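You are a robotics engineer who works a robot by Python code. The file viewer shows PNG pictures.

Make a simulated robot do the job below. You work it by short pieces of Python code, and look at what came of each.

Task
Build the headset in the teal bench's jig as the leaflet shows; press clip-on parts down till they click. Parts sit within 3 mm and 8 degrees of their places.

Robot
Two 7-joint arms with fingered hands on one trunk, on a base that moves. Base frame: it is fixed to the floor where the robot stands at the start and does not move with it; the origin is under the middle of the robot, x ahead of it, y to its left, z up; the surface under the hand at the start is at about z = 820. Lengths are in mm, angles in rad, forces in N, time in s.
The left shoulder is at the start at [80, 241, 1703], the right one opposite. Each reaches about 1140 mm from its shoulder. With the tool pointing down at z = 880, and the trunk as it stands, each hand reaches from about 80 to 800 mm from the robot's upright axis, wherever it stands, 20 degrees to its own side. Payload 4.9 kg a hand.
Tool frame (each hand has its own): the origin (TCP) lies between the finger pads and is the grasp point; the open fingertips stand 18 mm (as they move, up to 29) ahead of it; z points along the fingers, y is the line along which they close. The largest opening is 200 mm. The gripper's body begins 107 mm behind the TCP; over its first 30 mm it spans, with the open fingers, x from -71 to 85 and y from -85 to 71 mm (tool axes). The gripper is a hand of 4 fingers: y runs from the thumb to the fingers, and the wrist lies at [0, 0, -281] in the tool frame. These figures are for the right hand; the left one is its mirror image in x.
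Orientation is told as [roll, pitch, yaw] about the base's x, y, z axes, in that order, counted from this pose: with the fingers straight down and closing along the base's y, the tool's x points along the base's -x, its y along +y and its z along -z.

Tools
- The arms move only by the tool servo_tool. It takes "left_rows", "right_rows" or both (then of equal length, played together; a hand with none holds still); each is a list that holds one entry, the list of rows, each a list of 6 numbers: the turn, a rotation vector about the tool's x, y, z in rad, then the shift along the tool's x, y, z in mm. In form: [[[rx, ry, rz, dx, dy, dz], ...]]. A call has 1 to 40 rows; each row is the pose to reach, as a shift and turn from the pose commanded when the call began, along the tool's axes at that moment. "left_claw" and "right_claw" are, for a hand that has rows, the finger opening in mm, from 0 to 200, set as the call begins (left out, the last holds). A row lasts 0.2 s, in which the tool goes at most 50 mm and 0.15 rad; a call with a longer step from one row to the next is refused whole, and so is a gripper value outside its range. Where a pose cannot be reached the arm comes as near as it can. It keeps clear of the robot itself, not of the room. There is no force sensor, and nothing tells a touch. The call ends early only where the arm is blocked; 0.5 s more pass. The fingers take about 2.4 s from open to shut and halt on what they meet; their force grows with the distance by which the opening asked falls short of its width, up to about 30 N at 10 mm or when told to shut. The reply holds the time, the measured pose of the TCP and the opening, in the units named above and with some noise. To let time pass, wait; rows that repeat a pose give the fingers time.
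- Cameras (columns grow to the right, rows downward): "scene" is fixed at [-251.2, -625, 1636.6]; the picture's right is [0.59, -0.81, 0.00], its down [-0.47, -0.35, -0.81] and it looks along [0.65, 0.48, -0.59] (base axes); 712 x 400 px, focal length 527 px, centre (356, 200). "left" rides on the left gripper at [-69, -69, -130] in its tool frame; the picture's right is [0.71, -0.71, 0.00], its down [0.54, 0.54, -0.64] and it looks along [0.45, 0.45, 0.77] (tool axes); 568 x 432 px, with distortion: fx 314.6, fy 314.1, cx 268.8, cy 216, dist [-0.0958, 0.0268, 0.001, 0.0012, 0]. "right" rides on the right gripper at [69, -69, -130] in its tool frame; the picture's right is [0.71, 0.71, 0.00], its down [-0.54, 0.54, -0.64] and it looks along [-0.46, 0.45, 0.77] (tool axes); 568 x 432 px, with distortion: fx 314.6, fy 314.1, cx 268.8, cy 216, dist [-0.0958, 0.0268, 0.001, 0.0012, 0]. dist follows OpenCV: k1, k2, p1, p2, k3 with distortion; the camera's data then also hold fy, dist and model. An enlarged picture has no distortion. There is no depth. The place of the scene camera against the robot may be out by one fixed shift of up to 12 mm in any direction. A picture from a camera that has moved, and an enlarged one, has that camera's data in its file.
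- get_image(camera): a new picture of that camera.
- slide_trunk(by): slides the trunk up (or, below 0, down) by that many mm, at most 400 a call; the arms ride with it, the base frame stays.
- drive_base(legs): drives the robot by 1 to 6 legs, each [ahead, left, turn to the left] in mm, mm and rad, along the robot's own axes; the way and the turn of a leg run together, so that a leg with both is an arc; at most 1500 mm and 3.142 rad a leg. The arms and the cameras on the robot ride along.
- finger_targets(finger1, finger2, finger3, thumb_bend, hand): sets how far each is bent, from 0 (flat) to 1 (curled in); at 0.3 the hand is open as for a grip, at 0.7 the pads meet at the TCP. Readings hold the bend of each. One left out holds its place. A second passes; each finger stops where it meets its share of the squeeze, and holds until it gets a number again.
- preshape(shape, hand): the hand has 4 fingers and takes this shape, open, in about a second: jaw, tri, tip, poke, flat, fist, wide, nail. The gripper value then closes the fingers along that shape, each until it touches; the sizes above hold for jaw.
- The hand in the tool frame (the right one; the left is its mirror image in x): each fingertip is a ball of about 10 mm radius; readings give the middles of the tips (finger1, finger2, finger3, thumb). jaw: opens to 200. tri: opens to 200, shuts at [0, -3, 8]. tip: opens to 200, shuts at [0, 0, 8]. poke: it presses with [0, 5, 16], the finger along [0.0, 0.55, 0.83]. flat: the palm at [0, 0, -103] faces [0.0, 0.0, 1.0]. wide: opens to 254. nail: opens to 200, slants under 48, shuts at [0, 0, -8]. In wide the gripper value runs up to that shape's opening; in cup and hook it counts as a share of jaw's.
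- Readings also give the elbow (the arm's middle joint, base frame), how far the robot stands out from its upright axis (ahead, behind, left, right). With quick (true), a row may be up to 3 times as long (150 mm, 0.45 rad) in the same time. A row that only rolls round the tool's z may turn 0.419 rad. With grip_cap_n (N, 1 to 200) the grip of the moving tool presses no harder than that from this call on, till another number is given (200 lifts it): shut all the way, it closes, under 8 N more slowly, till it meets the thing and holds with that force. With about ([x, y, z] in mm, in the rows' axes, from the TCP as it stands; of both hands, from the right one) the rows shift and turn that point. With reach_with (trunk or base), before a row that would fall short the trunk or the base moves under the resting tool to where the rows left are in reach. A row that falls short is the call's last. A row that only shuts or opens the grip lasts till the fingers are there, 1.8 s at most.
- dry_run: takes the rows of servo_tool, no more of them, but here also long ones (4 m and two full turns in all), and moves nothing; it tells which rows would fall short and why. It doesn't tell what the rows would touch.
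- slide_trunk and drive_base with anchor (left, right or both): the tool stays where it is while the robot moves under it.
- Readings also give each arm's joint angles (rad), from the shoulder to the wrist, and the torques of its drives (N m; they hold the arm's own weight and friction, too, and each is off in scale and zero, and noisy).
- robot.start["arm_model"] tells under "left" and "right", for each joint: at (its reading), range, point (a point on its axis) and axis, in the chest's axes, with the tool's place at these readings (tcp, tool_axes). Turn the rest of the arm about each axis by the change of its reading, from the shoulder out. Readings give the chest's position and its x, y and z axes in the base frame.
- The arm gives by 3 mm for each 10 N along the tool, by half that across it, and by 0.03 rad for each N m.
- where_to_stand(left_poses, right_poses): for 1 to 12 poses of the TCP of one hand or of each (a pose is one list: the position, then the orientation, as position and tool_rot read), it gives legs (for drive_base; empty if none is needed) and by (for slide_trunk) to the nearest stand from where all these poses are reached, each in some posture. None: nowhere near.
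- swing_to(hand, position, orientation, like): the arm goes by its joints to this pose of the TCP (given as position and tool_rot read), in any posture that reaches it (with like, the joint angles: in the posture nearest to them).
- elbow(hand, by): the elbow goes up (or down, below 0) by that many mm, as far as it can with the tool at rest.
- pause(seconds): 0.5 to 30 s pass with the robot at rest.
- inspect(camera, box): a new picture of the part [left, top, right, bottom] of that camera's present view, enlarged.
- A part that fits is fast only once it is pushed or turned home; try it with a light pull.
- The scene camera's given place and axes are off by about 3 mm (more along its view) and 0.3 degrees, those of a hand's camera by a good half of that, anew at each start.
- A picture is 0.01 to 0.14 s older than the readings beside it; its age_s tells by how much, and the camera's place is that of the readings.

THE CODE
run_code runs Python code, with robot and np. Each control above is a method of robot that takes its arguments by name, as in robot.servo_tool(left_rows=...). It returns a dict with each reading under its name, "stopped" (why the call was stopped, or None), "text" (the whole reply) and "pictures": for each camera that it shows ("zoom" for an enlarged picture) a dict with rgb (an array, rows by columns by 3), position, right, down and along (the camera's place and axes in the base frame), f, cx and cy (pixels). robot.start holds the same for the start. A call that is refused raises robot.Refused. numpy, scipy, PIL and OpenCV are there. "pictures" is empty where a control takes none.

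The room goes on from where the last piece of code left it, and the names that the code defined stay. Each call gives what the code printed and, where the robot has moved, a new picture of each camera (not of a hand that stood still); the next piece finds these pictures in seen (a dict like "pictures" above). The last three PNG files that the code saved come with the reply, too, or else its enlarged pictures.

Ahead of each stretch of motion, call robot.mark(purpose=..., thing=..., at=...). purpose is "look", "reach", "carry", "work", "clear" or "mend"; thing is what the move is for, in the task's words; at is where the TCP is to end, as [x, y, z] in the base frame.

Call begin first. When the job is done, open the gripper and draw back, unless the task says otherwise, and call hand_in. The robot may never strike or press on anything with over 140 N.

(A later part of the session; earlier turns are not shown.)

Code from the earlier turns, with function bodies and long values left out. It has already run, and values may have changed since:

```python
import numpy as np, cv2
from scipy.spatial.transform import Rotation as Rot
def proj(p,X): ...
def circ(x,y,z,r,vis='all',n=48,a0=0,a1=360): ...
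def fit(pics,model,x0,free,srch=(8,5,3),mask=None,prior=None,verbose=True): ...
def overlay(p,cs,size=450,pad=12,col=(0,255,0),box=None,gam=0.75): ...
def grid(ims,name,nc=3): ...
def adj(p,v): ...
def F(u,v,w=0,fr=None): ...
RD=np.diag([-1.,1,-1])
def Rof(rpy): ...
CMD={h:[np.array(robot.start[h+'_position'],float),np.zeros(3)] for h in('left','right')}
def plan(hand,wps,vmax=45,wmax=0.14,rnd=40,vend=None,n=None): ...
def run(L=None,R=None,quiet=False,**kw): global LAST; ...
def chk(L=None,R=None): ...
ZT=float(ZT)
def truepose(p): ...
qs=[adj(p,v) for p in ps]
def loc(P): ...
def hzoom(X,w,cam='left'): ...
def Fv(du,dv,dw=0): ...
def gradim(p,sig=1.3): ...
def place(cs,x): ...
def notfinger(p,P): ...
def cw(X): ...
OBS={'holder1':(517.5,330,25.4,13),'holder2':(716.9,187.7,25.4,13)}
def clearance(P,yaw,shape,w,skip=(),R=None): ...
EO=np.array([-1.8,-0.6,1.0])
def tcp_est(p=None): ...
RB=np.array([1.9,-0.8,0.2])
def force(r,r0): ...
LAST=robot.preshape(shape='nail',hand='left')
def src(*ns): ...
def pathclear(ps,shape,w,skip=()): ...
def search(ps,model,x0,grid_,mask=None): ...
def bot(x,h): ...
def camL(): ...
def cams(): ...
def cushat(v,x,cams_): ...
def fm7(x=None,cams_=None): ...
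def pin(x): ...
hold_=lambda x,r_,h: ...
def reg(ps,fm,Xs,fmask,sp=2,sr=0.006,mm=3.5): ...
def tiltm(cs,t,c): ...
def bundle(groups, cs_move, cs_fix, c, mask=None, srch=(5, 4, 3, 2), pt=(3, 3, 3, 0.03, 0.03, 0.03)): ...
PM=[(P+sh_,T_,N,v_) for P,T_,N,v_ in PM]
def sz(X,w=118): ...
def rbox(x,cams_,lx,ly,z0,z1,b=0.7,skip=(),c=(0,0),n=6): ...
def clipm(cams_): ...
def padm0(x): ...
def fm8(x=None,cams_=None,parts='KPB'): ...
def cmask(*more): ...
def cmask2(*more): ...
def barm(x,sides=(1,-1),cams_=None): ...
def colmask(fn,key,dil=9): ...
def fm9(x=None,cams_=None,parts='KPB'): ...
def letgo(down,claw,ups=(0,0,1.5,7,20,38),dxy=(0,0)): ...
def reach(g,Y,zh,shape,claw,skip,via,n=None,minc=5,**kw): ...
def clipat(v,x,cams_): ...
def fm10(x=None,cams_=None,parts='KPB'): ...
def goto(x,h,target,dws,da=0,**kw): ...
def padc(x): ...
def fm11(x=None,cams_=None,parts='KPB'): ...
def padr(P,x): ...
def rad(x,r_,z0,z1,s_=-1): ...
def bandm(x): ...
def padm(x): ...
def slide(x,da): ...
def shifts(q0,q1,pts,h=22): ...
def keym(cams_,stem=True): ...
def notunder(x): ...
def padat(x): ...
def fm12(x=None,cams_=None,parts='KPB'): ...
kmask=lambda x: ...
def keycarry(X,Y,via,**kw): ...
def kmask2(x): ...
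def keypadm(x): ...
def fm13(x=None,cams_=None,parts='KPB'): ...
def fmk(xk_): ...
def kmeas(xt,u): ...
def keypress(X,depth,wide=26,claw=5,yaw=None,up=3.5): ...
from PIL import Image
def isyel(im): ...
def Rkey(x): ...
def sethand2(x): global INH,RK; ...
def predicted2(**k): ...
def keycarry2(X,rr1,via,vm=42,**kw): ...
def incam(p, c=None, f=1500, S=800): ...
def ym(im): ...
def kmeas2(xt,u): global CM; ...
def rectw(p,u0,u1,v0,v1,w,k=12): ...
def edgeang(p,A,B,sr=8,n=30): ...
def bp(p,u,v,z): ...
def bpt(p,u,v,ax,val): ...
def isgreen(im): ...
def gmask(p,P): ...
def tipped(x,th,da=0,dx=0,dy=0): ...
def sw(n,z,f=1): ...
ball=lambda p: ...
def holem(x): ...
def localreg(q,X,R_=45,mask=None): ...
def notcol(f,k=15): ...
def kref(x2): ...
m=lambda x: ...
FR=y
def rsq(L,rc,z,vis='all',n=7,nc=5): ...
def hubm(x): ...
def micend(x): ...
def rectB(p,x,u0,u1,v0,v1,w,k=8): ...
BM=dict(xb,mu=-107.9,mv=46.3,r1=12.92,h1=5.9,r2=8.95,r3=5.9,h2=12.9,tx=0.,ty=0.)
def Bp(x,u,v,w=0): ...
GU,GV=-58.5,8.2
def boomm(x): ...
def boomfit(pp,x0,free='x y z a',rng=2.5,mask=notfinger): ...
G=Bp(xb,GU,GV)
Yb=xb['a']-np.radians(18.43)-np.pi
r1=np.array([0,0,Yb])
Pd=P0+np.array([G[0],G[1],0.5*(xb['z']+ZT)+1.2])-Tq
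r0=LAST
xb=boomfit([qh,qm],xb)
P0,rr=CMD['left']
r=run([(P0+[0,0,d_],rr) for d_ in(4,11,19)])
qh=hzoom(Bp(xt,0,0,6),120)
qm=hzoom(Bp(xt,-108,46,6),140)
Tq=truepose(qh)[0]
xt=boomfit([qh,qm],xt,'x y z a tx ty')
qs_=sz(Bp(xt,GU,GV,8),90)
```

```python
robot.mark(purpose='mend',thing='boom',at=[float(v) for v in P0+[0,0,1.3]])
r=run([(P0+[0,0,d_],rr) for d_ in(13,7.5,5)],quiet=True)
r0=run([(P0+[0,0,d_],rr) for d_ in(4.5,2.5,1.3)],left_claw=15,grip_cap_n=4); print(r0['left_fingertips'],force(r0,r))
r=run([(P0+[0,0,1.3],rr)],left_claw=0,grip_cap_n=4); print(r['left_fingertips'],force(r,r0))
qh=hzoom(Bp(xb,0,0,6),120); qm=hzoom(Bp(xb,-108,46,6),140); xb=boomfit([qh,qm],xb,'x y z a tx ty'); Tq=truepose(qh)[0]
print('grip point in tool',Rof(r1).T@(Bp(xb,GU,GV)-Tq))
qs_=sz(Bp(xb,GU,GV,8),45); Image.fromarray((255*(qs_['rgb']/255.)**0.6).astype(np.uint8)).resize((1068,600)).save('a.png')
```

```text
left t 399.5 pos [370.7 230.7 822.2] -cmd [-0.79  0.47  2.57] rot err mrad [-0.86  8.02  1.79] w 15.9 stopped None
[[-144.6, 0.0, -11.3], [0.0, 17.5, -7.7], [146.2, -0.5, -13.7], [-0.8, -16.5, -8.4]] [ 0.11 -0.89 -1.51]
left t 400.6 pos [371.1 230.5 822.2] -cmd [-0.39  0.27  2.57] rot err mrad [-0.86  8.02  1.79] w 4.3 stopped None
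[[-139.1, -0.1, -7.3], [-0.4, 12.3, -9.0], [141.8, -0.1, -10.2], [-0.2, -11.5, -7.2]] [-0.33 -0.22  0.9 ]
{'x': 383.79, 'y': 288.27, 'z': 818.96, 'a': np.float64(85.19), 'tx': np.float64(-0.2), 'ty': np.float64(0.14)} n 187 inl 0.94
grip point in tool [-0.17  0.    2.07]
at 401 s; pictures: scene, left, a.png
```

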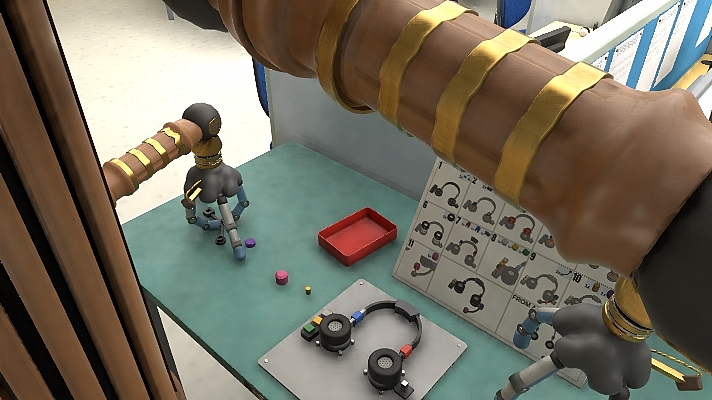

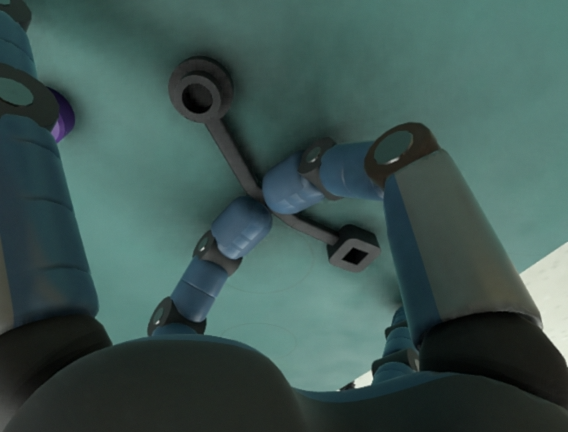

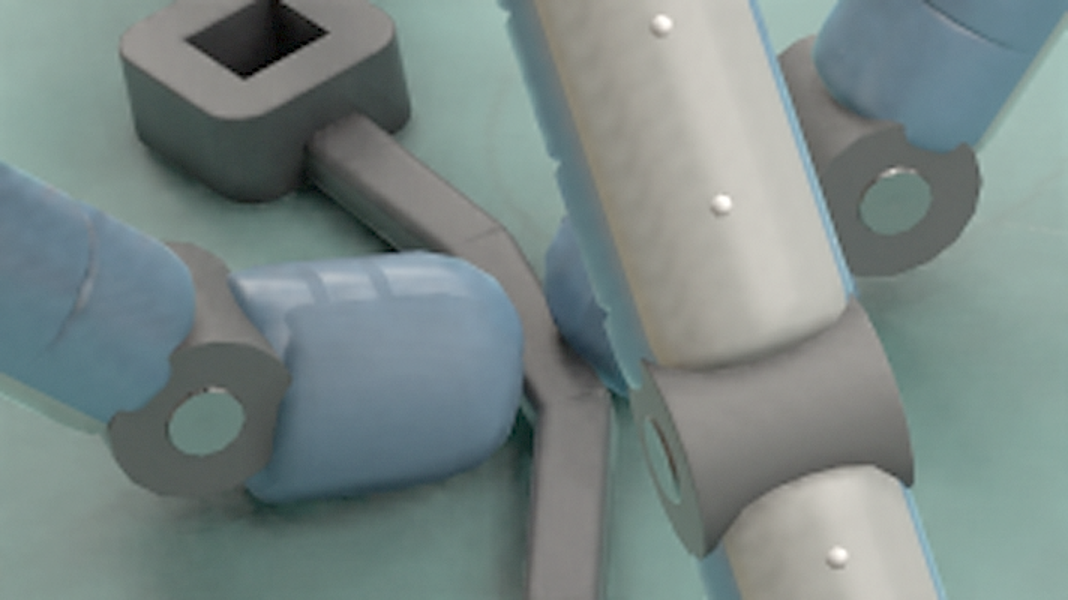

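```python
P0,rr=CMD['left']
robot.mark(purpose='carry',thing='boom',at=[float(v) for v in F(GU,-104+GV,30)])
r=run([(P0+[0,0,d_],rr) for d_ in(1.5,6,14,22)]); print(r['left_fingertips'])
xt=dict(xb,z=xb['z']+20)
qh=hzoom(Bp(xt,0,0,6),120); qm=hzoom(Bp(xt,-108,46,6),140); Tq=truepose(qh)[0]
xt=search([qh,qm],boomm,xt,dict(z=np.arange(-5,3,0.5),tx=np.radians(np.arange(-4,4.1,1)),ty=np.radians(np.arange(-4,4.1,1))),notfinger)
xt=boomfit([qh,qm],xt,'x y z a tx ty'); print('grip point in tool',Rof(rr).T@(Bp(xt,GU,GV)-Tq))
grid([overlay(qh,boomm(xt),600,box=(284,216,216),gam=0.6),overlay(qm,boomm(xt),600,box=(284,216,216),gam=0.6)],'a.png',2)
print('hub',Bp(xt,0,0),'mic end',Bp(xt,-108,46))
```

```text
left t 402.5 pos [371.9 229.2 842.6] -cmd [ 0.41 -1.03  0.97] rot err mrad [-0.86  8.02  1.79] w 3.6 stopped None
[[-135.6, 0.2, -3.8], [-0.1, 10.9, -9.4], [131.9, 0.2, -1.0], [-0.2, -9.6, -8.7]]
{'x': 385.1, 'y': 287.68, 'z': 838.26, 'a': np.float64(84.96), 'tx': np.float64(-0.91), 'ty': np.float64(-1.47)} n 183 inl 0.92
grip point in tool [-0.06  0.38  3.86]
hub [385.1  287.68 838.26] mic end [329.77 184.15 838.49]
at 403 s; pictures: scene, left, a.png
```

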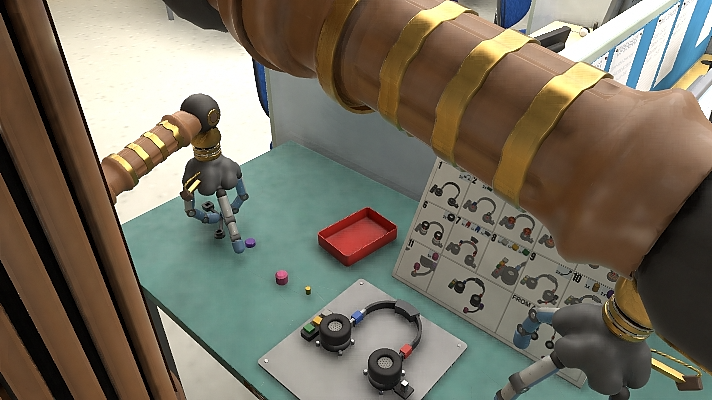

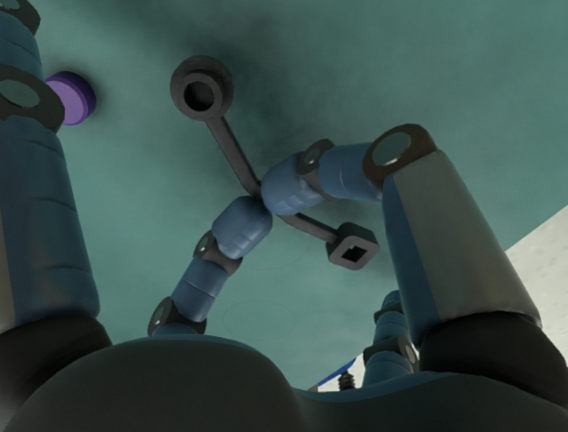

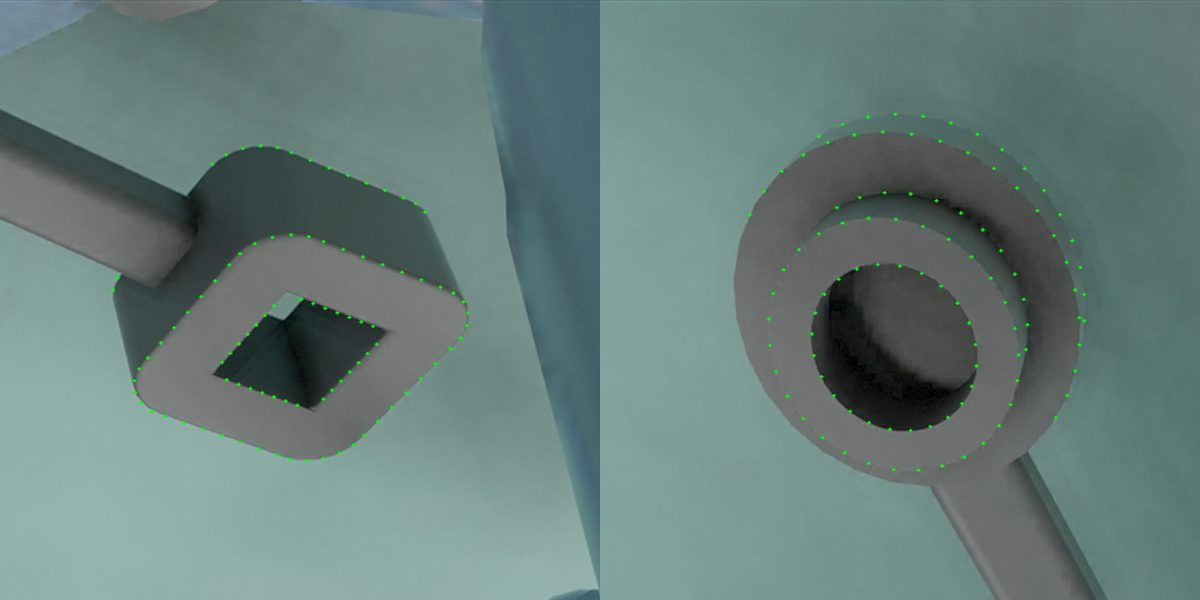

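```python
r=robot.pause(seconds=1.0); print(r['left_fingertips'])
qh=hzoom(Bp(xt,0,0,6),120); qm=hzoom(Bp(xt,-108,46,6),140); Tq=truepose(qh)[0]
xt2=boomfit([qh,qm],xt,'x y z a tx ty'); print('grip point in tool',Rof(rr).T@(Bp(xt2,GU,GV)-Tq))
for k in list(OBS):
    if k.startswith('boom'): OBS.pop(k)
OBS['stackR']=(*F(0,-60)[:2],30,50.5); OBS['stackL']=(*F(0,60)[:2],30,50.5)
qj=sz(F(-108,-58,3),60); 
def discm(x): return [circ(x['x'],x['y'],x['z'],x['r'])]
xd=dict(zip('xyz',F(-108,-58,3.5)),r=11); xd=search([qj],discm,xd,dict(x=np.arange(-4,4,.5),y=np.arange(-4,4,.5),r=np.arange(-2,2.1,.5)),None); xd=fit([qj],discm,xd,'x y r'); print(loc([xd['x'],xd['y'],xd['z']]))
grid([overlay(qj,discm(xd),600,box=(356,200,200),gam=0.7)],'a.png',1); print(CMD['right'],LAST['right_fingertips'])
```

```text
[[-135.6, 0.2, -3.8], [-0.1, 10.9, -9.4], [131.9, 0.2, -1.0], [-0.2, -9.6, -8.7]]
{'x': 385.1, 'y': 287.65, 'z': 838.28, 'a': np.float64(84.96), 'tx': np.float64(-0.92), 'ty': np.float64(-1.45)} n 182 inl 0.93
grip point in tool [-0.07  0.37  3.85]
{'x': 132.21, 'y': -323.39, 'r': 9.0} n 0 inl nan
[-111.55  -62.4     3.5 ]
[array([ 297.79, -594.04,  949.69]), array([ 0.19, -0.18,  0.94])] [[84.7, 0.1, 7.5], [1.3, 84.6, 7.8], [-85.0, -0.2, 7.9], [0.6, -85.4, 8.3]]
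at 404 s; pictures: scene, a.png
```

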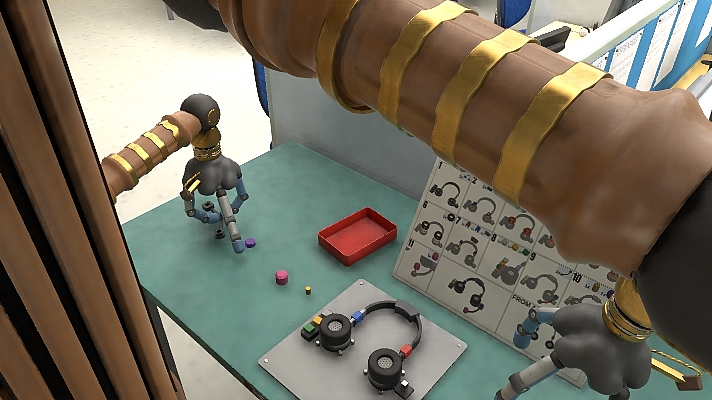

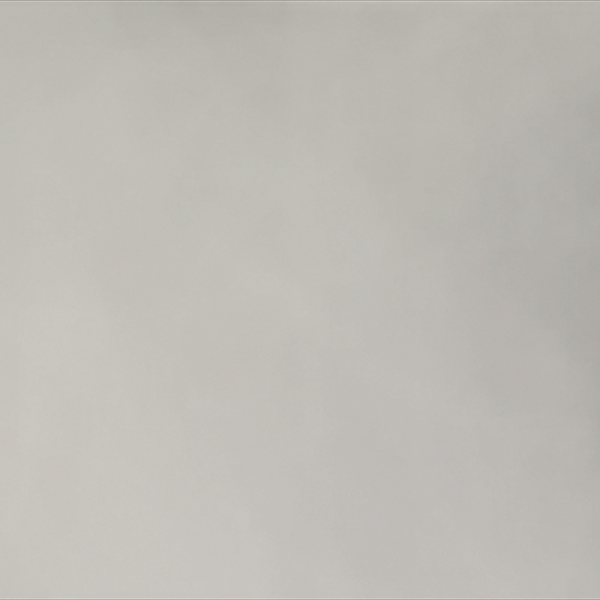

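```python
xt=xt2; Rh=Rof(rr); RK=Rh.T@Rkey(xt); INH=Rh.T@(np.array([xt['x'],xt['y'],xt['z']])-Tq); print(INH)
def rpyfor(Rh_,near):
    e=Rot.from_matrix(Rh_@RD.T).as_euler('xyz'); e[2]=(e[2]-near+np.pi)%(2*np.pi)-np.pi+near; return e
rr1=rpyfor(Rot.from_euler('z',FR['a']).as_matrix()@RK.T,-3.57); rr1[:2]*=0.75; print(np.degrees(rr1))
Xt=F(0,-105,29.5); P=cw(Xt)-Rof(rr1)@INH; P0,rr=CMD['left']
via=[(P0+[-15,-25,62],rr+[0,0,-0.05]),(np.array([240,-150,918.]),0.25*rr+0.75*rr1),(P+Fv(-6,-4,62),rr1),(P+Fv(-1,-5,16),rr1)]
ps=plan('left',via,vmax=42,rnd=45)+[(P+Fv(0,-2.5,6.5),rr1),(P+Fv(0,-0.7,1.8),rr1),(P,rr1)]
print(len(ps),chk(ps)); print(pathclear(ps,'nail',4))
for P_,r_ in ps[-9:]: print(np.round(loc(P_+EO-RB+Rof(r_)@INH),1),end=' ')
```

```text
[ 57.98 -10.52   4.44]
[  -1.27    0.2  -204.68]
22 every row is in reach
left fingertips at the last pose, as now bent (base frame): [[61.0, -307.0, 863.0], [179.0, -374.0, 869.0], [304.0, -419.0, 862.0], [188.0, -355.0, 869.0]]
[(29.0, 'cap'), (59.0, 'cap'), (78.0, 'cap'), (73.0, 'cap'), (80.0, 'cap'), (71.0, 'cap'), (68.0, 'foam'), (69.0, 'foam'), (69.0, 'tray0_0.8'), (68.0, 'stackL'), (51.0, 'stackL'), (45.0, 'stackL'), (46.0, 'stackL'), (50.0, 'stackL'), (51.0, 'stackR'), (50.0, 'stackR'), (45.0, 'stackR'), (24.0, 'stackR'), (14.0, 'stackR'), (6.0, 'stackR'), (4.0, 'stackR'), (3.0, 'stackR')]
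[14.8 22.5 90.3] [  8.1 -22.   90.7] [  1.  -66.5  91. ] [  -4.  -104.2   80.9] [  -2.3 -109.7   57.7] [  -1.  -110.    45.5] [  -0.  -107.5   36. ] [  -0.  -105.7   31.3] [  -0.  -105.    29.5]
at 404 s; pictures: scene
```

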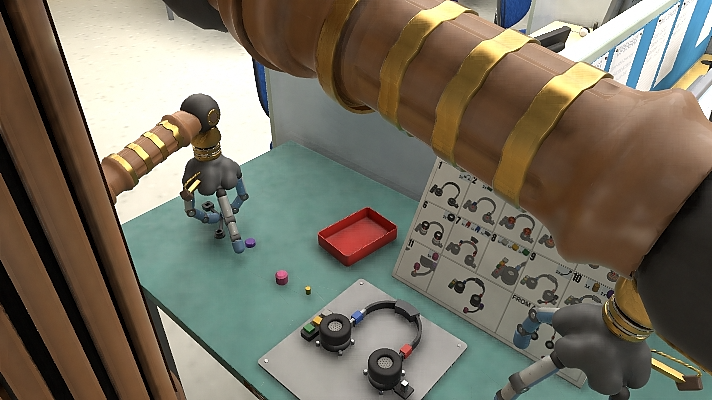

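```python
r0=run(ps); print(r0['left_fingertips'])
xt=predicted2(**{k:BM[k] for k in BM if k not in('x','y','z','a','tx','ty')}); CM=cams()
Xh=F(0,-104,30)
qh=hzoom(Bp(xt,0,0,0),150); qm=hzoom(Bp(xt,-108,46,-8),200); qR=hzoom(Xh,95,'right'); qS=sz(Xh,90)
fm=fm13()+PM
grid([overlay(qh,boomm(xt)+fm,640,box=(284,216,216),gam=0.6),overlay(qm,boomm(xt)+fm,640,box=(284,216,216),gam=0.6),overlay(qR,boomm(xt)+fm,640,box=(284,216,216),gam=0.6),overlay(qS,boomm(xt)+fm,640,box=(*proj(qS,Xh),200),gam=0.6)],'a.png',2)
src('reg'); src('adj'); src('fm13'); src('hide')
```

```text
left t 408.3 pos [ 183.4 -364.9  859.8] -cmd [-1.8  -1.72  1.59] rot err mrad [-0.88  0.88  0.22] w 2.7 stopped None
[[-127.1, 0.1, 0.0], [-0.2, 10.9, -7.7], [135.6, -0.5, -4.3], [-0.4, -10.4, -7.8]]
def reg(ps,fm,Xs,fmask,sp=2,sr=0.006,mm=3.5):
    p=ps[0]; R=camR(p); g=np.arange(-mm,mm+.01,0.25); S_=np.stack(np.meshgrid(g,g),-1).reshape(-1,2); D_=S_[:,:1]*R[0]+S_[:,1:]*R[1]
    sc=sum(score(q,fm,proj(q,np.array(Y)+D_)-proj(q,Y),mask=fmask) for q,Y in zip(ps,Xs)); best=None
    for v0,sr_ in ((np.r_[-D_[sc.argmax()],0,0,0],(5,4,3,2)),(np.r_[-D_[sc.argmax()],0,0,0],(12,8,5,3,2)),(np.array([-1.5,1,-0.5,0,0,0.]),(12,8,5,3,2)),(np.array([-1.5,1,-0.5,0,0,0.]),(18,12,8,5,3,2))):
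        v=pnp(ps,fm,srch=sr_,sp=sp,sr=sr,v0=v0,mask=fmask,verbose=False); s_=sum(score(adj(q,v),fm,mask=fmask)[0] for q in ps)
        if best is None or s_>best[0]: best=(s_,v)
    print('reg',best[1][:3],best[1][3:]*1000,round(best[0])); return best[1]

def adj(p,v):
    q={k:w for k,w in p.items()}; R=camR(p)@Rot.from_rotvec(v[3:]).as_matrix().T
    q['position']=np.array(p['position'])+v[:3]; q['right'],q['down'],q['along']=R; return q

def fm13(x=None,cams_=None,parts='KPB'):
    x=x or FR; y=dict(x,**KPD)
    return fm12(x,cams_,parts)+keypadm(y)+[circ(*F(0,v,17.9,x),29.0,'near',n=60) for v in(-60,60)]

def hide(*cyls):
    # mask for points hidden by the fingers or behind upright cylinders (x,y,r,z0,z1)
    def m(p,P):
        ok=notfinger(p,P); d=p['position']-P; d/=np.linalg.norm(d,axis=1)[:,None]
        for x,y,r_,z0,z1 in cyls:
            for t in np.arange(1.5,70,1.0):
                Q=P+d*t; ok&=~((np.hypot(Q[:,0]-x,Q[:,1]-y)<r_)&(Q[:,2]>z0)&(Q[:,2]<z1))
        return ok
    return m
at 408 s; pictures: scene, left, a.png
```

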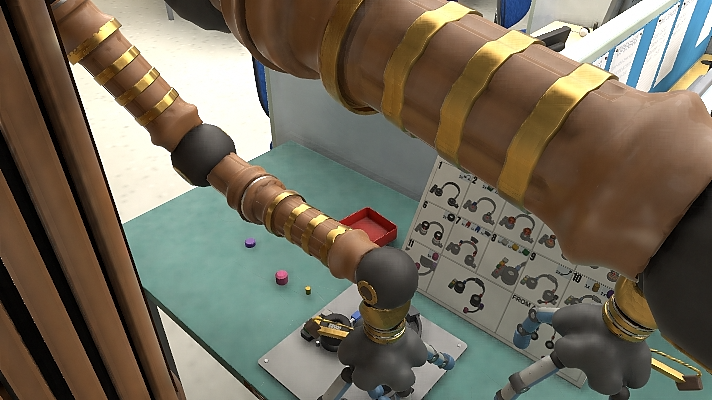

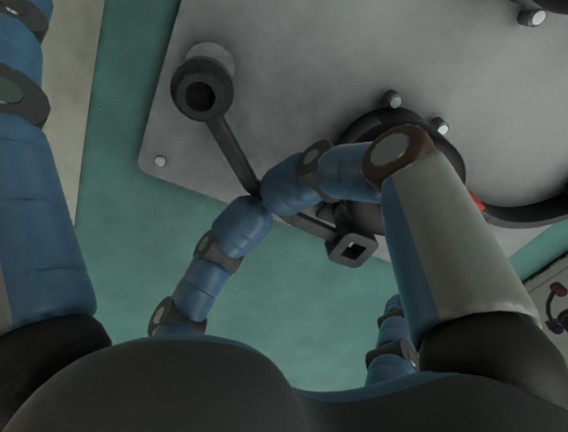

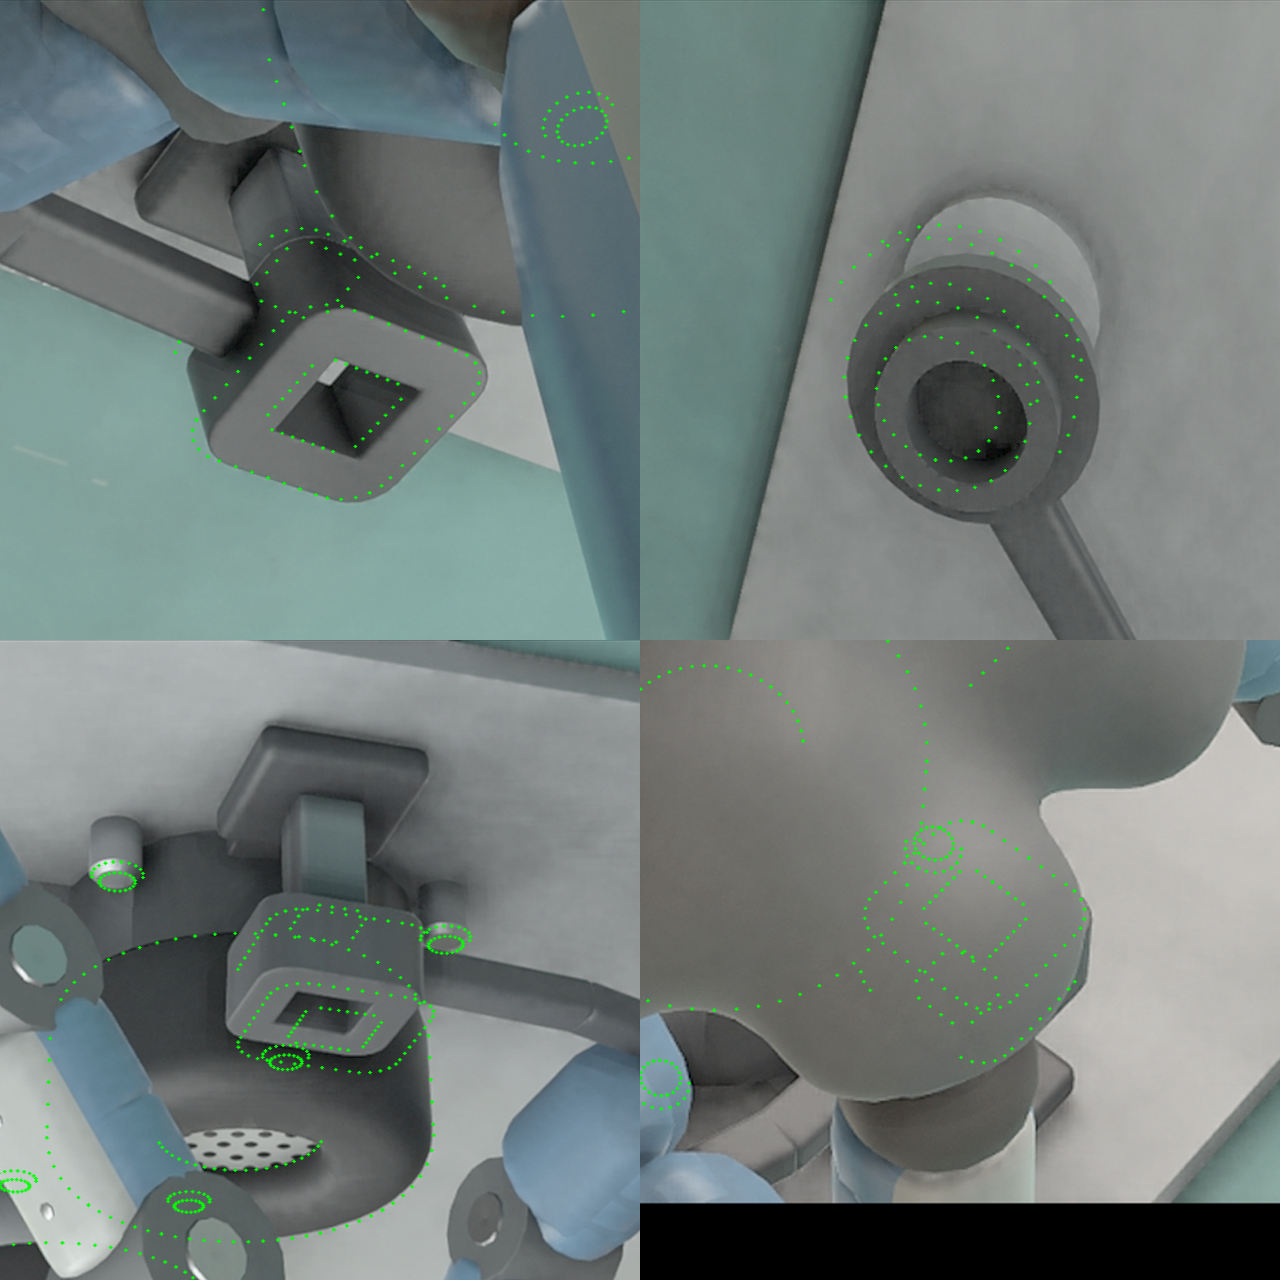

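```python
def postm(cams_):
    def m(x):
        y=dict(zip('xyz',F(x['u'],x['v'],0)),a=FR['a']); cs_=rbox(y,cams_,x['s'],x['s'],5.5,23.0,0.6,n=14)
        return [c for c in cs_ if abs(c[1][0][2])>0.9]
    return m
PP=dict(u=0.,v=-104.,s=9.6)
def hubhide(x):
    def m(p,P):
        ok=notfinger(p,P); d=p['position']-P; d/=np.linalg.norm(d,axis=1)[:,None]; Rk=Rkey(x); o=np.array([x['x'],x['y'],x['z']])
        for t in np.arange(0.5,70,0.7):
            Q=(P+d*t-o)@Rk; ok&=~((np.abs(Q[:,0])<12.8)&(np.abs(Q[:,1])<12.8)&(Q[:,2]>-0.7)&(Q[:,2]<12.5))
        return ok
    return m
def both(*ms): 
    def m(p,P):
        ok=ms[0](p,P)
        for k in ms[1:]: ok=ok&k(p,P)
        return ok
    return m
def bmeas(xt,free='x y z a tx ty',show_=True):
    global qs,CM,PP
    CM=cams(); fm=fm13()+PM+postm(CM)(PP); Xh=Bp(xt,0,0,-3)
    EL=[F(-20,-32,10),F(18,31,10),F(60,-60,20)]; ER=[F(25,-75,15),F(60,-60,20),F(-25,-70,15)]
    L=[hzoom(Xh,130)]+[hzoom(E,170) for E in EL]; R=[hzoom(Xh,95,'right')]+[hzoom(E,110,'right') for E in ER]; qm=hzoom(Bp(xt,-108,46,6),140)
    for q in L+R: gradim(q); notfinger(q,Xh[None])
    xl=boomfit([L[0],qm],xt,'x y z a tx ty',rng=3)
    cm=cmask2(); mk=both(cm,hubhide(xl))
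    vL=reg(L,fm,[Xh]+EL,mk); vR=reg(R,fm,[Xh]+ER,mk); qL=adj(L[0],vL); qm=adj(qm,vL); qR=adj(R[0],vR); qs=[qL,qm,qR]
    x=boomfit([qL,qm],xl,'x y z a tx ty',rng=2.5); print('left only',loc(Bp(x,0,0)))
    x=fit(qs,boomm,x,free,mask=notfinger,srch=(8,5,3,2))
    pp=fit([qL,qR],postm(CM),PP,'u v s',mask=both(cm,hubhide(x)),srch=(6,4,3,2),prior=dict(u=1,v=1,s=0.5))
    print('hub',loc(Bp(x,0,0)),'mic end',loc(Bp(x,-108,46)),'turn',round(np.degrees(x['a']-FR['a']),2))
    if show_:
        c2=fm13()+PM+postm(CM)(pp)+boomm(x); grid([overlay(qL,c2,800,box=(284,216,216),gam=0.6),overlay(qR,c2,800,box=(284,216,216),gam=0.6)],'a.png',2)
    return x,pp
xh,pp=bmeas(xt)
```

```text
{'x': 239.85, 'y': -378.82, 'z': 855.22, 'a': np.float64(-6.28), 'tx': np.float64(-1.76), 'ty': np.float64(2.93)} n 121 inl 0.69
reg [-2.79  1.58 -1.28] [-2.72 -9.64 -1.51] 162
reg [0.7  0.5  0.04] [-0.39  3.99  0.65] 442
{'x': 238.56, 'y': -378.15, 'z': 854.69, 'a': np.float64(-6.92), 'tx': np.float64(-2.16), 'ty': np.float64(2.08)} n 136 inl 0.68
left only [  -0.01 -105.6    29.19]
{'x': 239.57, 'y': -379.0, 'z': 853.7, 'a': np.float64(-6.79), 'tx': np.float64(-2.31), 'ty': np.float64(1.1)} n 226 inl 0.64
{'u': 0.06, 'v': -103.88, 's': 9.82} n 44 inl 0.86
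hub [   1.08 -106.34   28.2 ] mic end [-106.35  -59.04   27.81] turn -0.72
at 408 s; pictures: a.png
```

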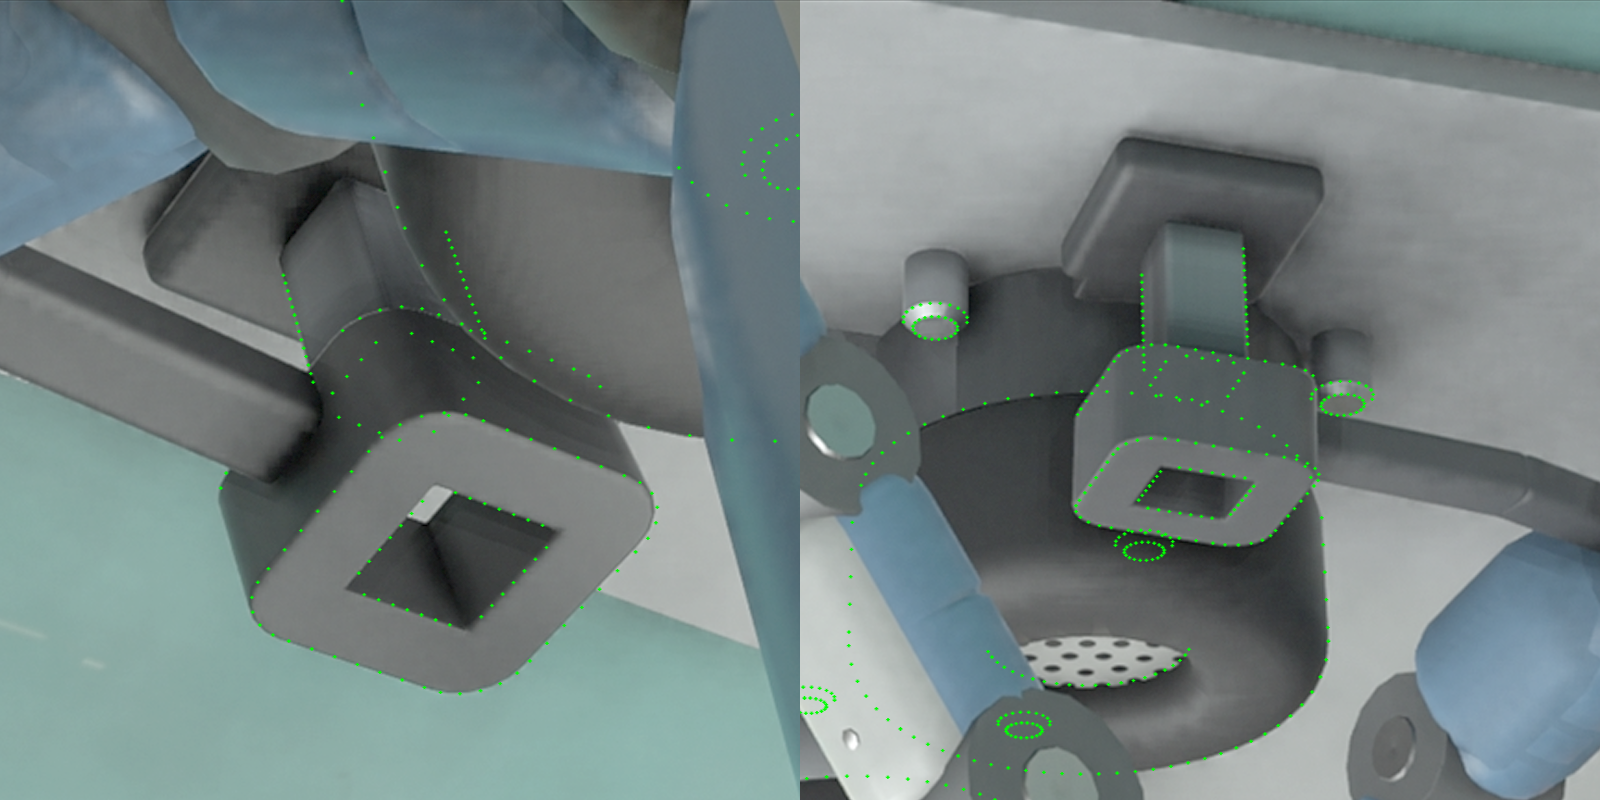

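```python
cm=cmask2()
def boomm2(x):
    u,v=x['mu'],x['mv']
    return hubm(x)+place([circ(u,v,x['h2'],x['r2'],'all',24),circ(u,v,x['h2'],x['r3'],'all',20),circ(u,v,x['h1'],x['r1'],'nearw',30)],x)
x=dict(xh)
for it in range(3): x=fit(qs,boomm2,x,'x y z a tx ty',mask=cm,srch=(10,6,4,3))
xo=fit([qs[0],qs[2]],hubm,x,'x y z',mask=cm,srch=(6,4,3,2))
print('hub',loc(Bp(x,0,0)),loc(Bp(xo,0,0)),'mic end',loc(Bp(x,-108,46)),'turn',round(np.degrees(x['a']-FR['a']),2))
c2=postm(CM)(pp)+boomm2(x); grid([overlay(qs[0],c2,640,box=(*proj(qs[0],Bp(x,0,0,3)),150),gam=0.6),overlay(qs[2],c2,640,box=(*proj(qs[2],Bp(x,0,0,0)),130),gam=0.6),overlay(qs[1],c2,640,box=(284,216,216),gam=0.6)],'a.png',3)
```

```text
{'x': 239.61, 'y': -379.06, 'z': 853.63, 'a': np.float64(-6.87), 'tx': np.float64(-2.31), 'ty': np.float64(1.63)} n 218 inl 0.75
{'x': 239.61, 'y': -379.07, 'z': 853.63, 'a': np.float64(-6.87), 'tx': np.float64(-2.32), 'ty': np.float64(1.63)} n 217 inl 0.76
{'x': 239.61, 'y': -379.07, 'z': 853.63, 'a': np.float64(-6.87), 'tx': np.float64(-2.32), 'ty': np.float64(1.63)} n 217 inl 0.76
{'x': 239.63, 'y': -379.07, 'z': 853.63} n 187 inl 0.81
hub [   1.14 -106.41   28.13] [   1.15 -106.41   28.13] mic end [-106.23  -58.96   28.65] turn -0.8
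at 408 s; pictures: a.png
```

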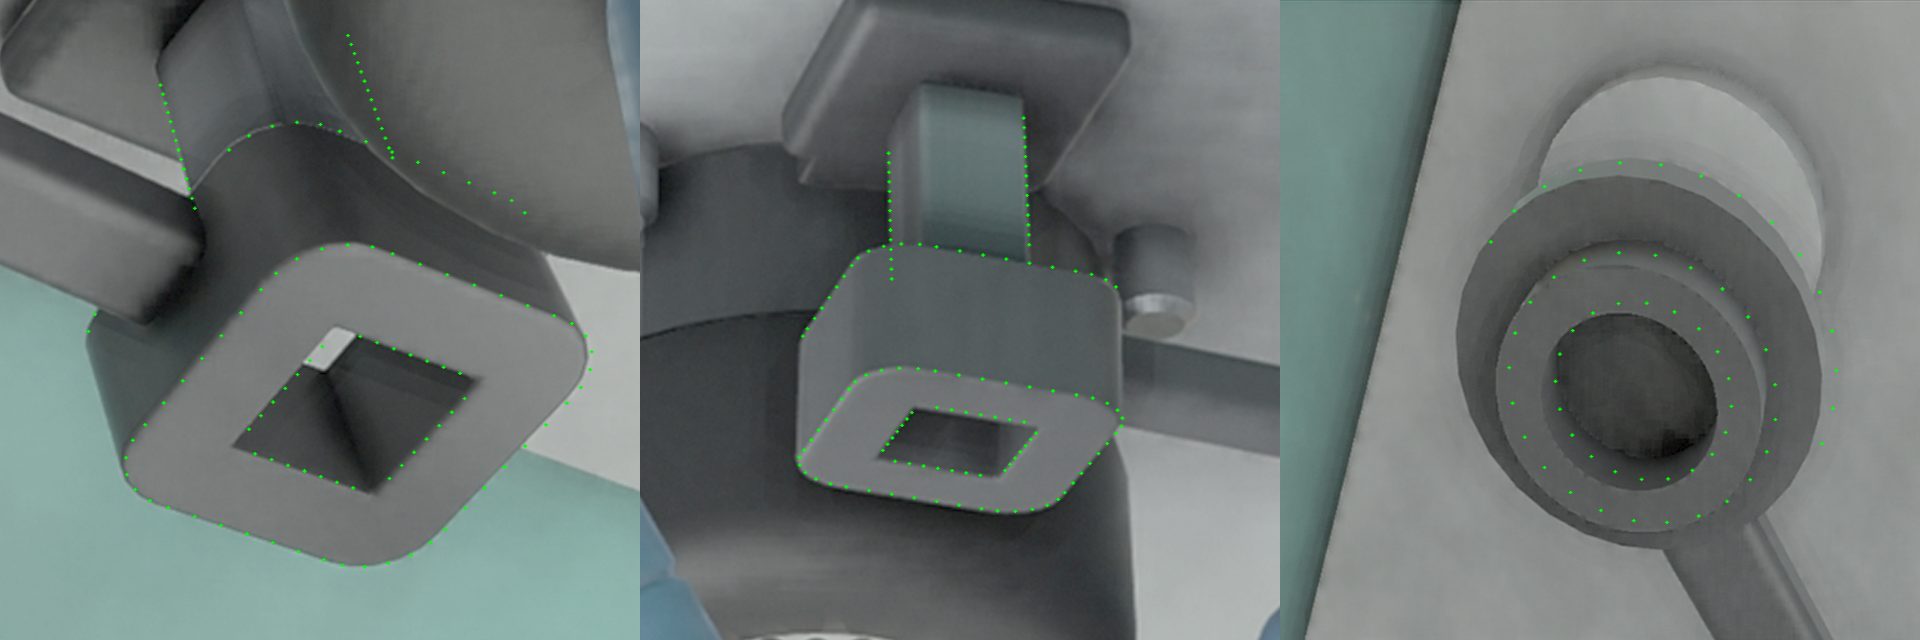

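```python
def bfine(x):
    x=search(qs[1:2],boomm2,x,dict(a=np.radians(np.arange(-2,2.1,.2)),ty=np.radians(np.arange(-3,3.1,.3))),notfinger)
    x=fit(qs,boomm2,x,'x y z a tx ty',mask=cm,srch=(6,4,3,2))
    print('hub',loc(Bp(x,0,0)),'mic end',loc(Bp(x,-108,46)),'turn',round(np.degrees(x['a']-FR['a']),2))
    c2=postm(CM)(pp)+boomm2(x); grid([overlay(qs[0],c2,640,box=(*proj(qs[0],Bp(x,0,0,3)),150),gam=0.6),overlay(qs[2],c2,640,box=(*proj(qs[2],Bp(x,0,0,0)),130),gam=0.6),overlay(qs[1],c2,640,box=(284,216,216),gam=0.6)],'a.png',3)
    return x
xh=bfine(x)
xl=fit(qs[:2],boomm2,xh,'x y z a tx ty',mask=cm,srch=(6,4,3,2)); print('left only',loc(Bp(xl,0,0)))
```

```text
{'x': 239.62, 'y': -379.1, 'z': 853.63, 'a': np.float64(-6.15), 'tx': np.float64(-2.53), 'ty': np.float64(1.41)} n 246 inl 0.81
hub [   1.14 -106.44   28.13] mic end [-106.82  -60.34   28.12] turn -0.08
{'x': 239.51, 'y': -379.24, 'z': 853.55, 'a': np.float64(-6.22), 'tx': np.float64(-2.77), 'ty': np.float64(1.62)} n 149 inl 0.91
left only [   1.06 -106.58   28.05]
at 408 s; pictures: a.png
```

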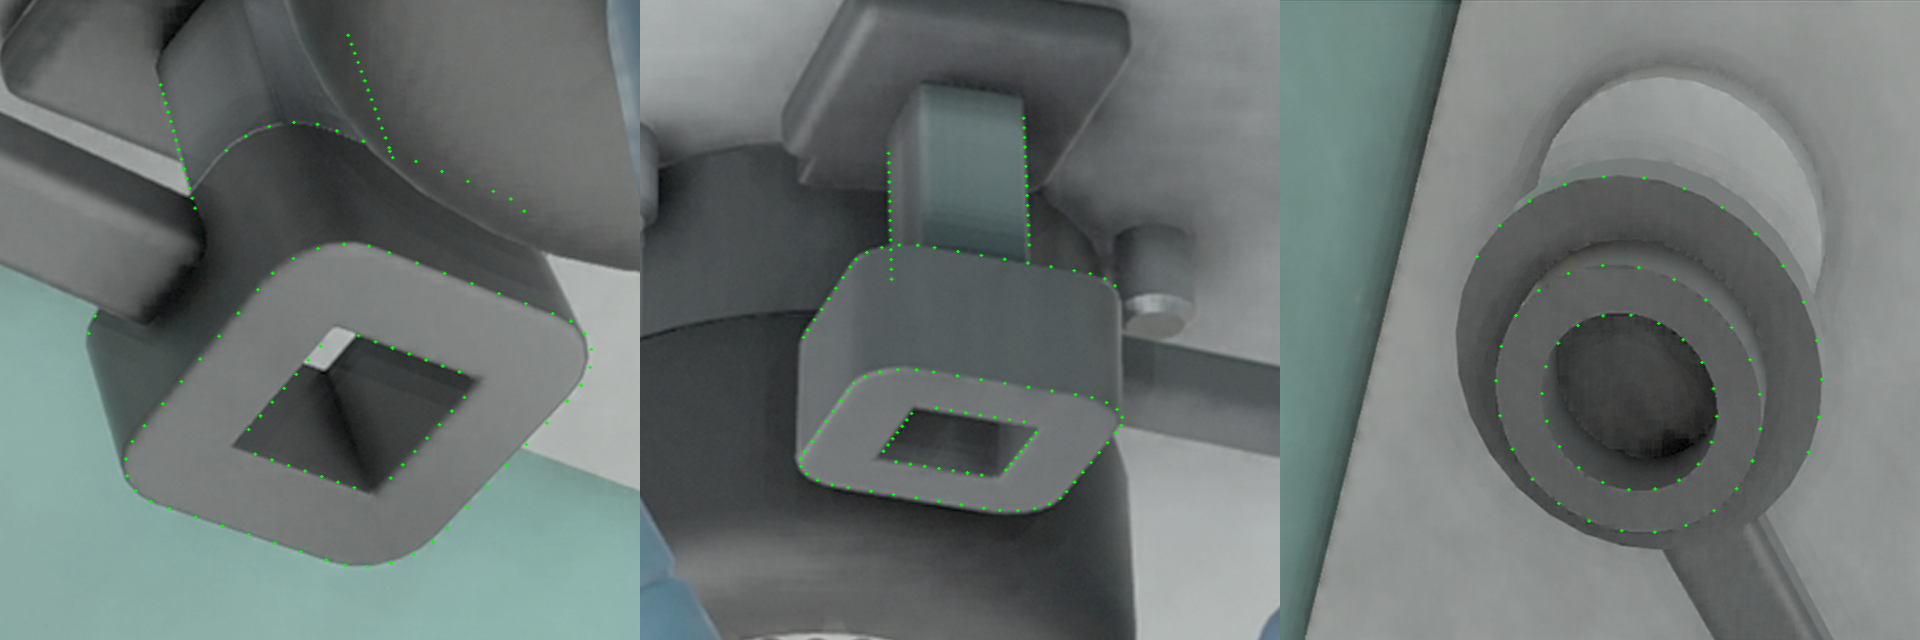

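```python
def movepart(x,target,dws,rotv=(0,0,0),h=0,f0=0.7):
    # shift the part's bottom centre over target (u,v), turning it about that point
    P0,rr=CMD['left']; C=bot(x,h); e=np.array(target[:2])-loc(C)[:2]; ps=[]; print('shift',e)
    T0=tcp_est()-RB
    for i,d_ in enumerate(dws):
        f=f0 if (i==0 and len(dws)>1) else 1; Rw=Rot.from_rotvec(np.radians(rotv)*f).as_matrix()
        ps.append((P0+Fv(e[0]*f,e[1]*f,d_)+(Rw-np.eye(3))@(T0-C),rpyfor(Rw@Rof(rr),rr[2])))
    r=run(ps); print(r['left_fingertips'],'force',force(r,r0))
    a_,tx,ty=Rot.from_matrix(Rw@Rkey(x)).as_euler('zxy'); o=C+Fv(e[0],e[1],dws[-1])+Rw@(bot(x,0)-C)
    return dict(x,x=o[0],y=o[1],z=o[2],a=a_,tx=tx,ty=ty)
xt=movepart(xh,(0.05,-103.95),[-0.5,-1.6,-2.4],(2.2,-1.2,0))
def boomfit(pp,x0,free='x y z a',rng=2.5,mask=notfinger):
    x=search(pp[:1],hubm,x0,dict(x=np.arange(-rng,rng+.01,rng/8),y=np.arange(-rng,rng+.01,rng/8)),mask)
    x=search(pp[1:2],boomm2,x,dict(a=np.radians(np.arange(-2,2.1,.2)),ty=np.radians(np.arange(-3,3.1,.3))),mask)
    return fit(pp,boomm2,x,free,mask=mask,srch=(8,5,3,2),verbose=False)
xh,pp=bmeas(xt,show_=False); xh=bfine(xh)
```

```text
shift [-1.09  2.49]
left t 409.4 pos [ 182.2 -362.9  855.8] -cmd [-2.06 -2.1   0.62] rot err mrad [-6.    3.23 -0.6 ] w 2.7 stopped None
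[[-127.1, 0.1, 0.0], [-0.2, 10.9, -7.7], [135.6, -0.5, -4.3], [-0.4, -10.4, -7.8]] force [-0.45 -0.07 -0.32]
reg [-2.09  1.85 -1.6 ] [-3.55 -8.59 -1.31] 147
reg [0.69 0.31 0.01] [-0.15  4.16  0.48] 488
left only [   0.1  -103.96   24.82]
{'x': 238.93, 'y': -376.42, 'z': 850.38, 'a': np.float64(-6.13), 'tx': np.float64(-0.53), 'ty': np.float64(0.27)} n 275 inl 0.81
{'u': 0.05, 'v': -103.78, 's': 9.88} n 26 inl 0.96
hub [   0.17 -103.84   24.88] mic end [-107.78  -57.74   24.82] turn -0.06
{'x': 238.92, 'y': -376.44, 'z': 850.37, 'a': np.float64(-6.13), 'tx': np.float64(-0.63), 'ty': np.float64(0.33)} n 238 inl 0.83
hub [   0.17 -103.87   24.87] mic end [-107.79  -57.76   24.83] turn -0.06
at 409 s; pictures: scene, left, a.png
```

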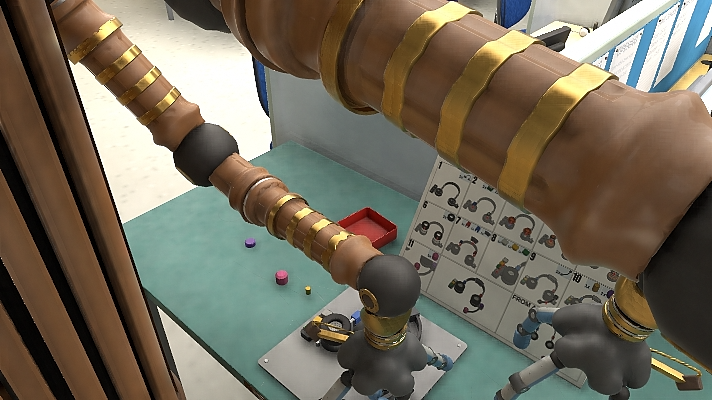

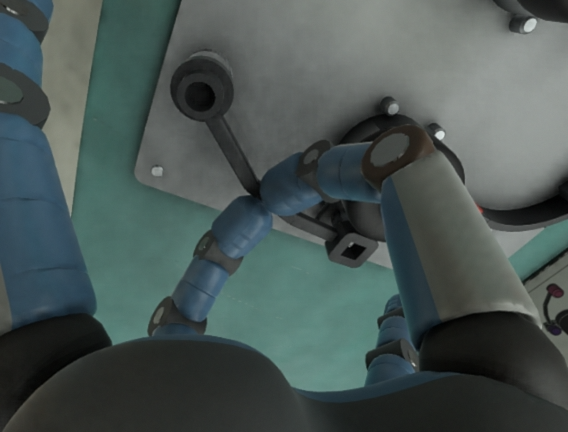

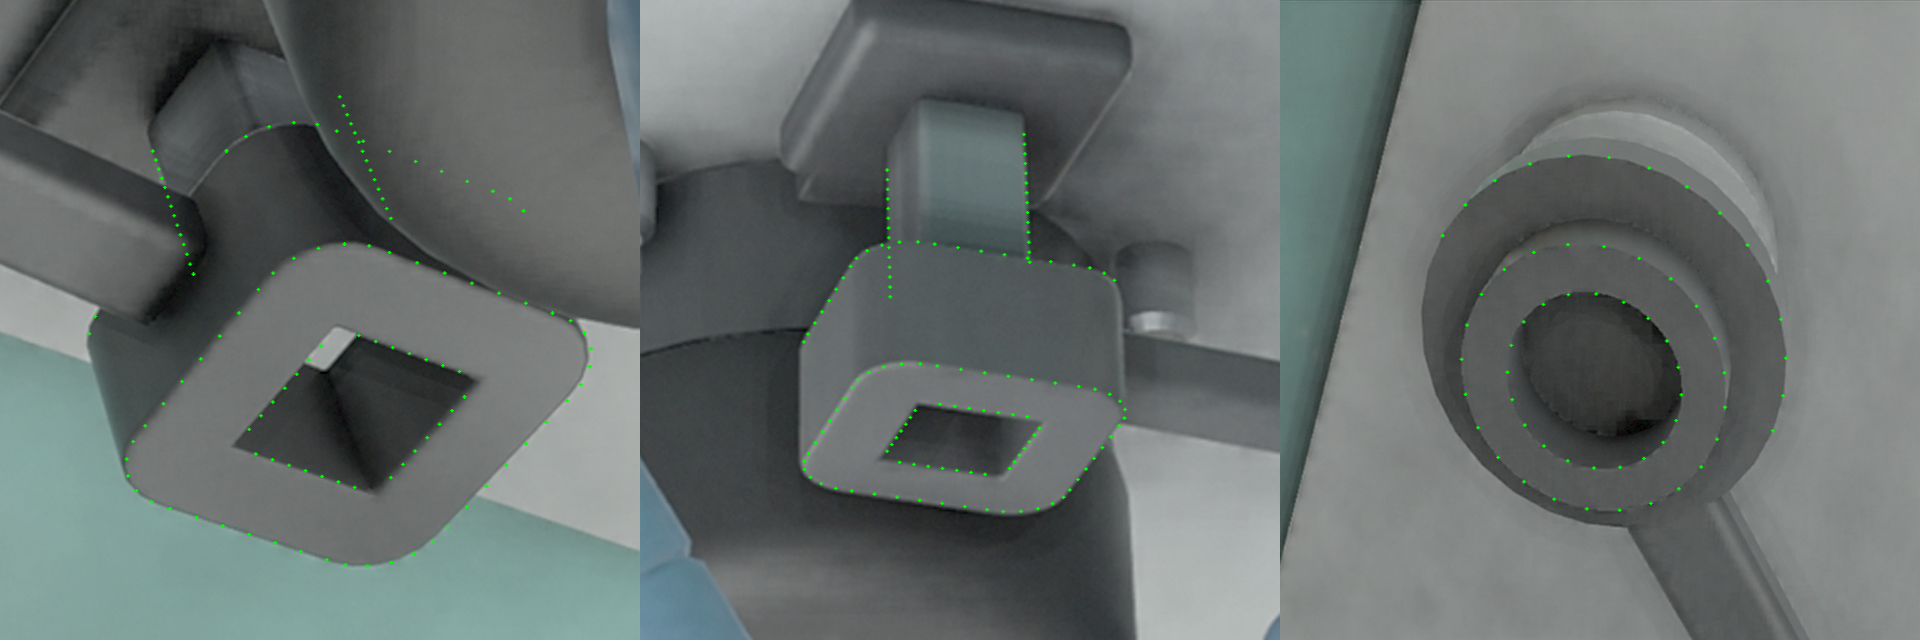

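```python
xt=movepart(xh,(0.1,-103.9),[-1.5,-4,-7])
xh,pp=bmeas(xt,show_=False); xh=bfine(xh)
```

```text
shift [-0.07 -0.03]
left t 410.5 pos [ 182.4 -362.7  849.5] -cmd [-1.78 -1.87  1.32] rot err mrad [-6.    3.23 -0.6 ] w 2.7 stopped None
[[-127.1, 0.1, 0.0], [-0.2, 10.9, -7.7], [135.6, -0.5, -4.3], [-0.4, -10.4, -7.8]] force [-0.65 -0.22 -0.58]
reg [-2.06  1.47 -1.94] [-3.66 -8.52 -3.35] 138
reg [0.52 0.47 0.32] [-0.69  2.76  1.04] 394
left only [   0.37 -104.37   17.53]
{'x': 239.11, 'y': -376.84, 'z': 843.14, 'a': np.float64(-6.25), 'tx': np.float64(-0.56), 'ty': np.float64(0.27)} n 257 inl 0.84
{'u': 0.0, 'v': -104.0, 's': 9.6} n 7 inl 1.00
hub [   0.4  -104.24   17.64] mic end [-107.46  -57.91   17.57] turn -0.17
{'x': 239.09, 'y': -376.84, 'z': 843.14, 'a': np.float64(-6.26), 'tx': np.float64(-0.57), 'ty': np.float64(0.33)} n 221 inl 0.84
hub [   0.38 -104.24   17.64] mic end [-107.46  -57.89   17.67] turn -0.19
at 410 s; pictures: scene, left, a.png
```

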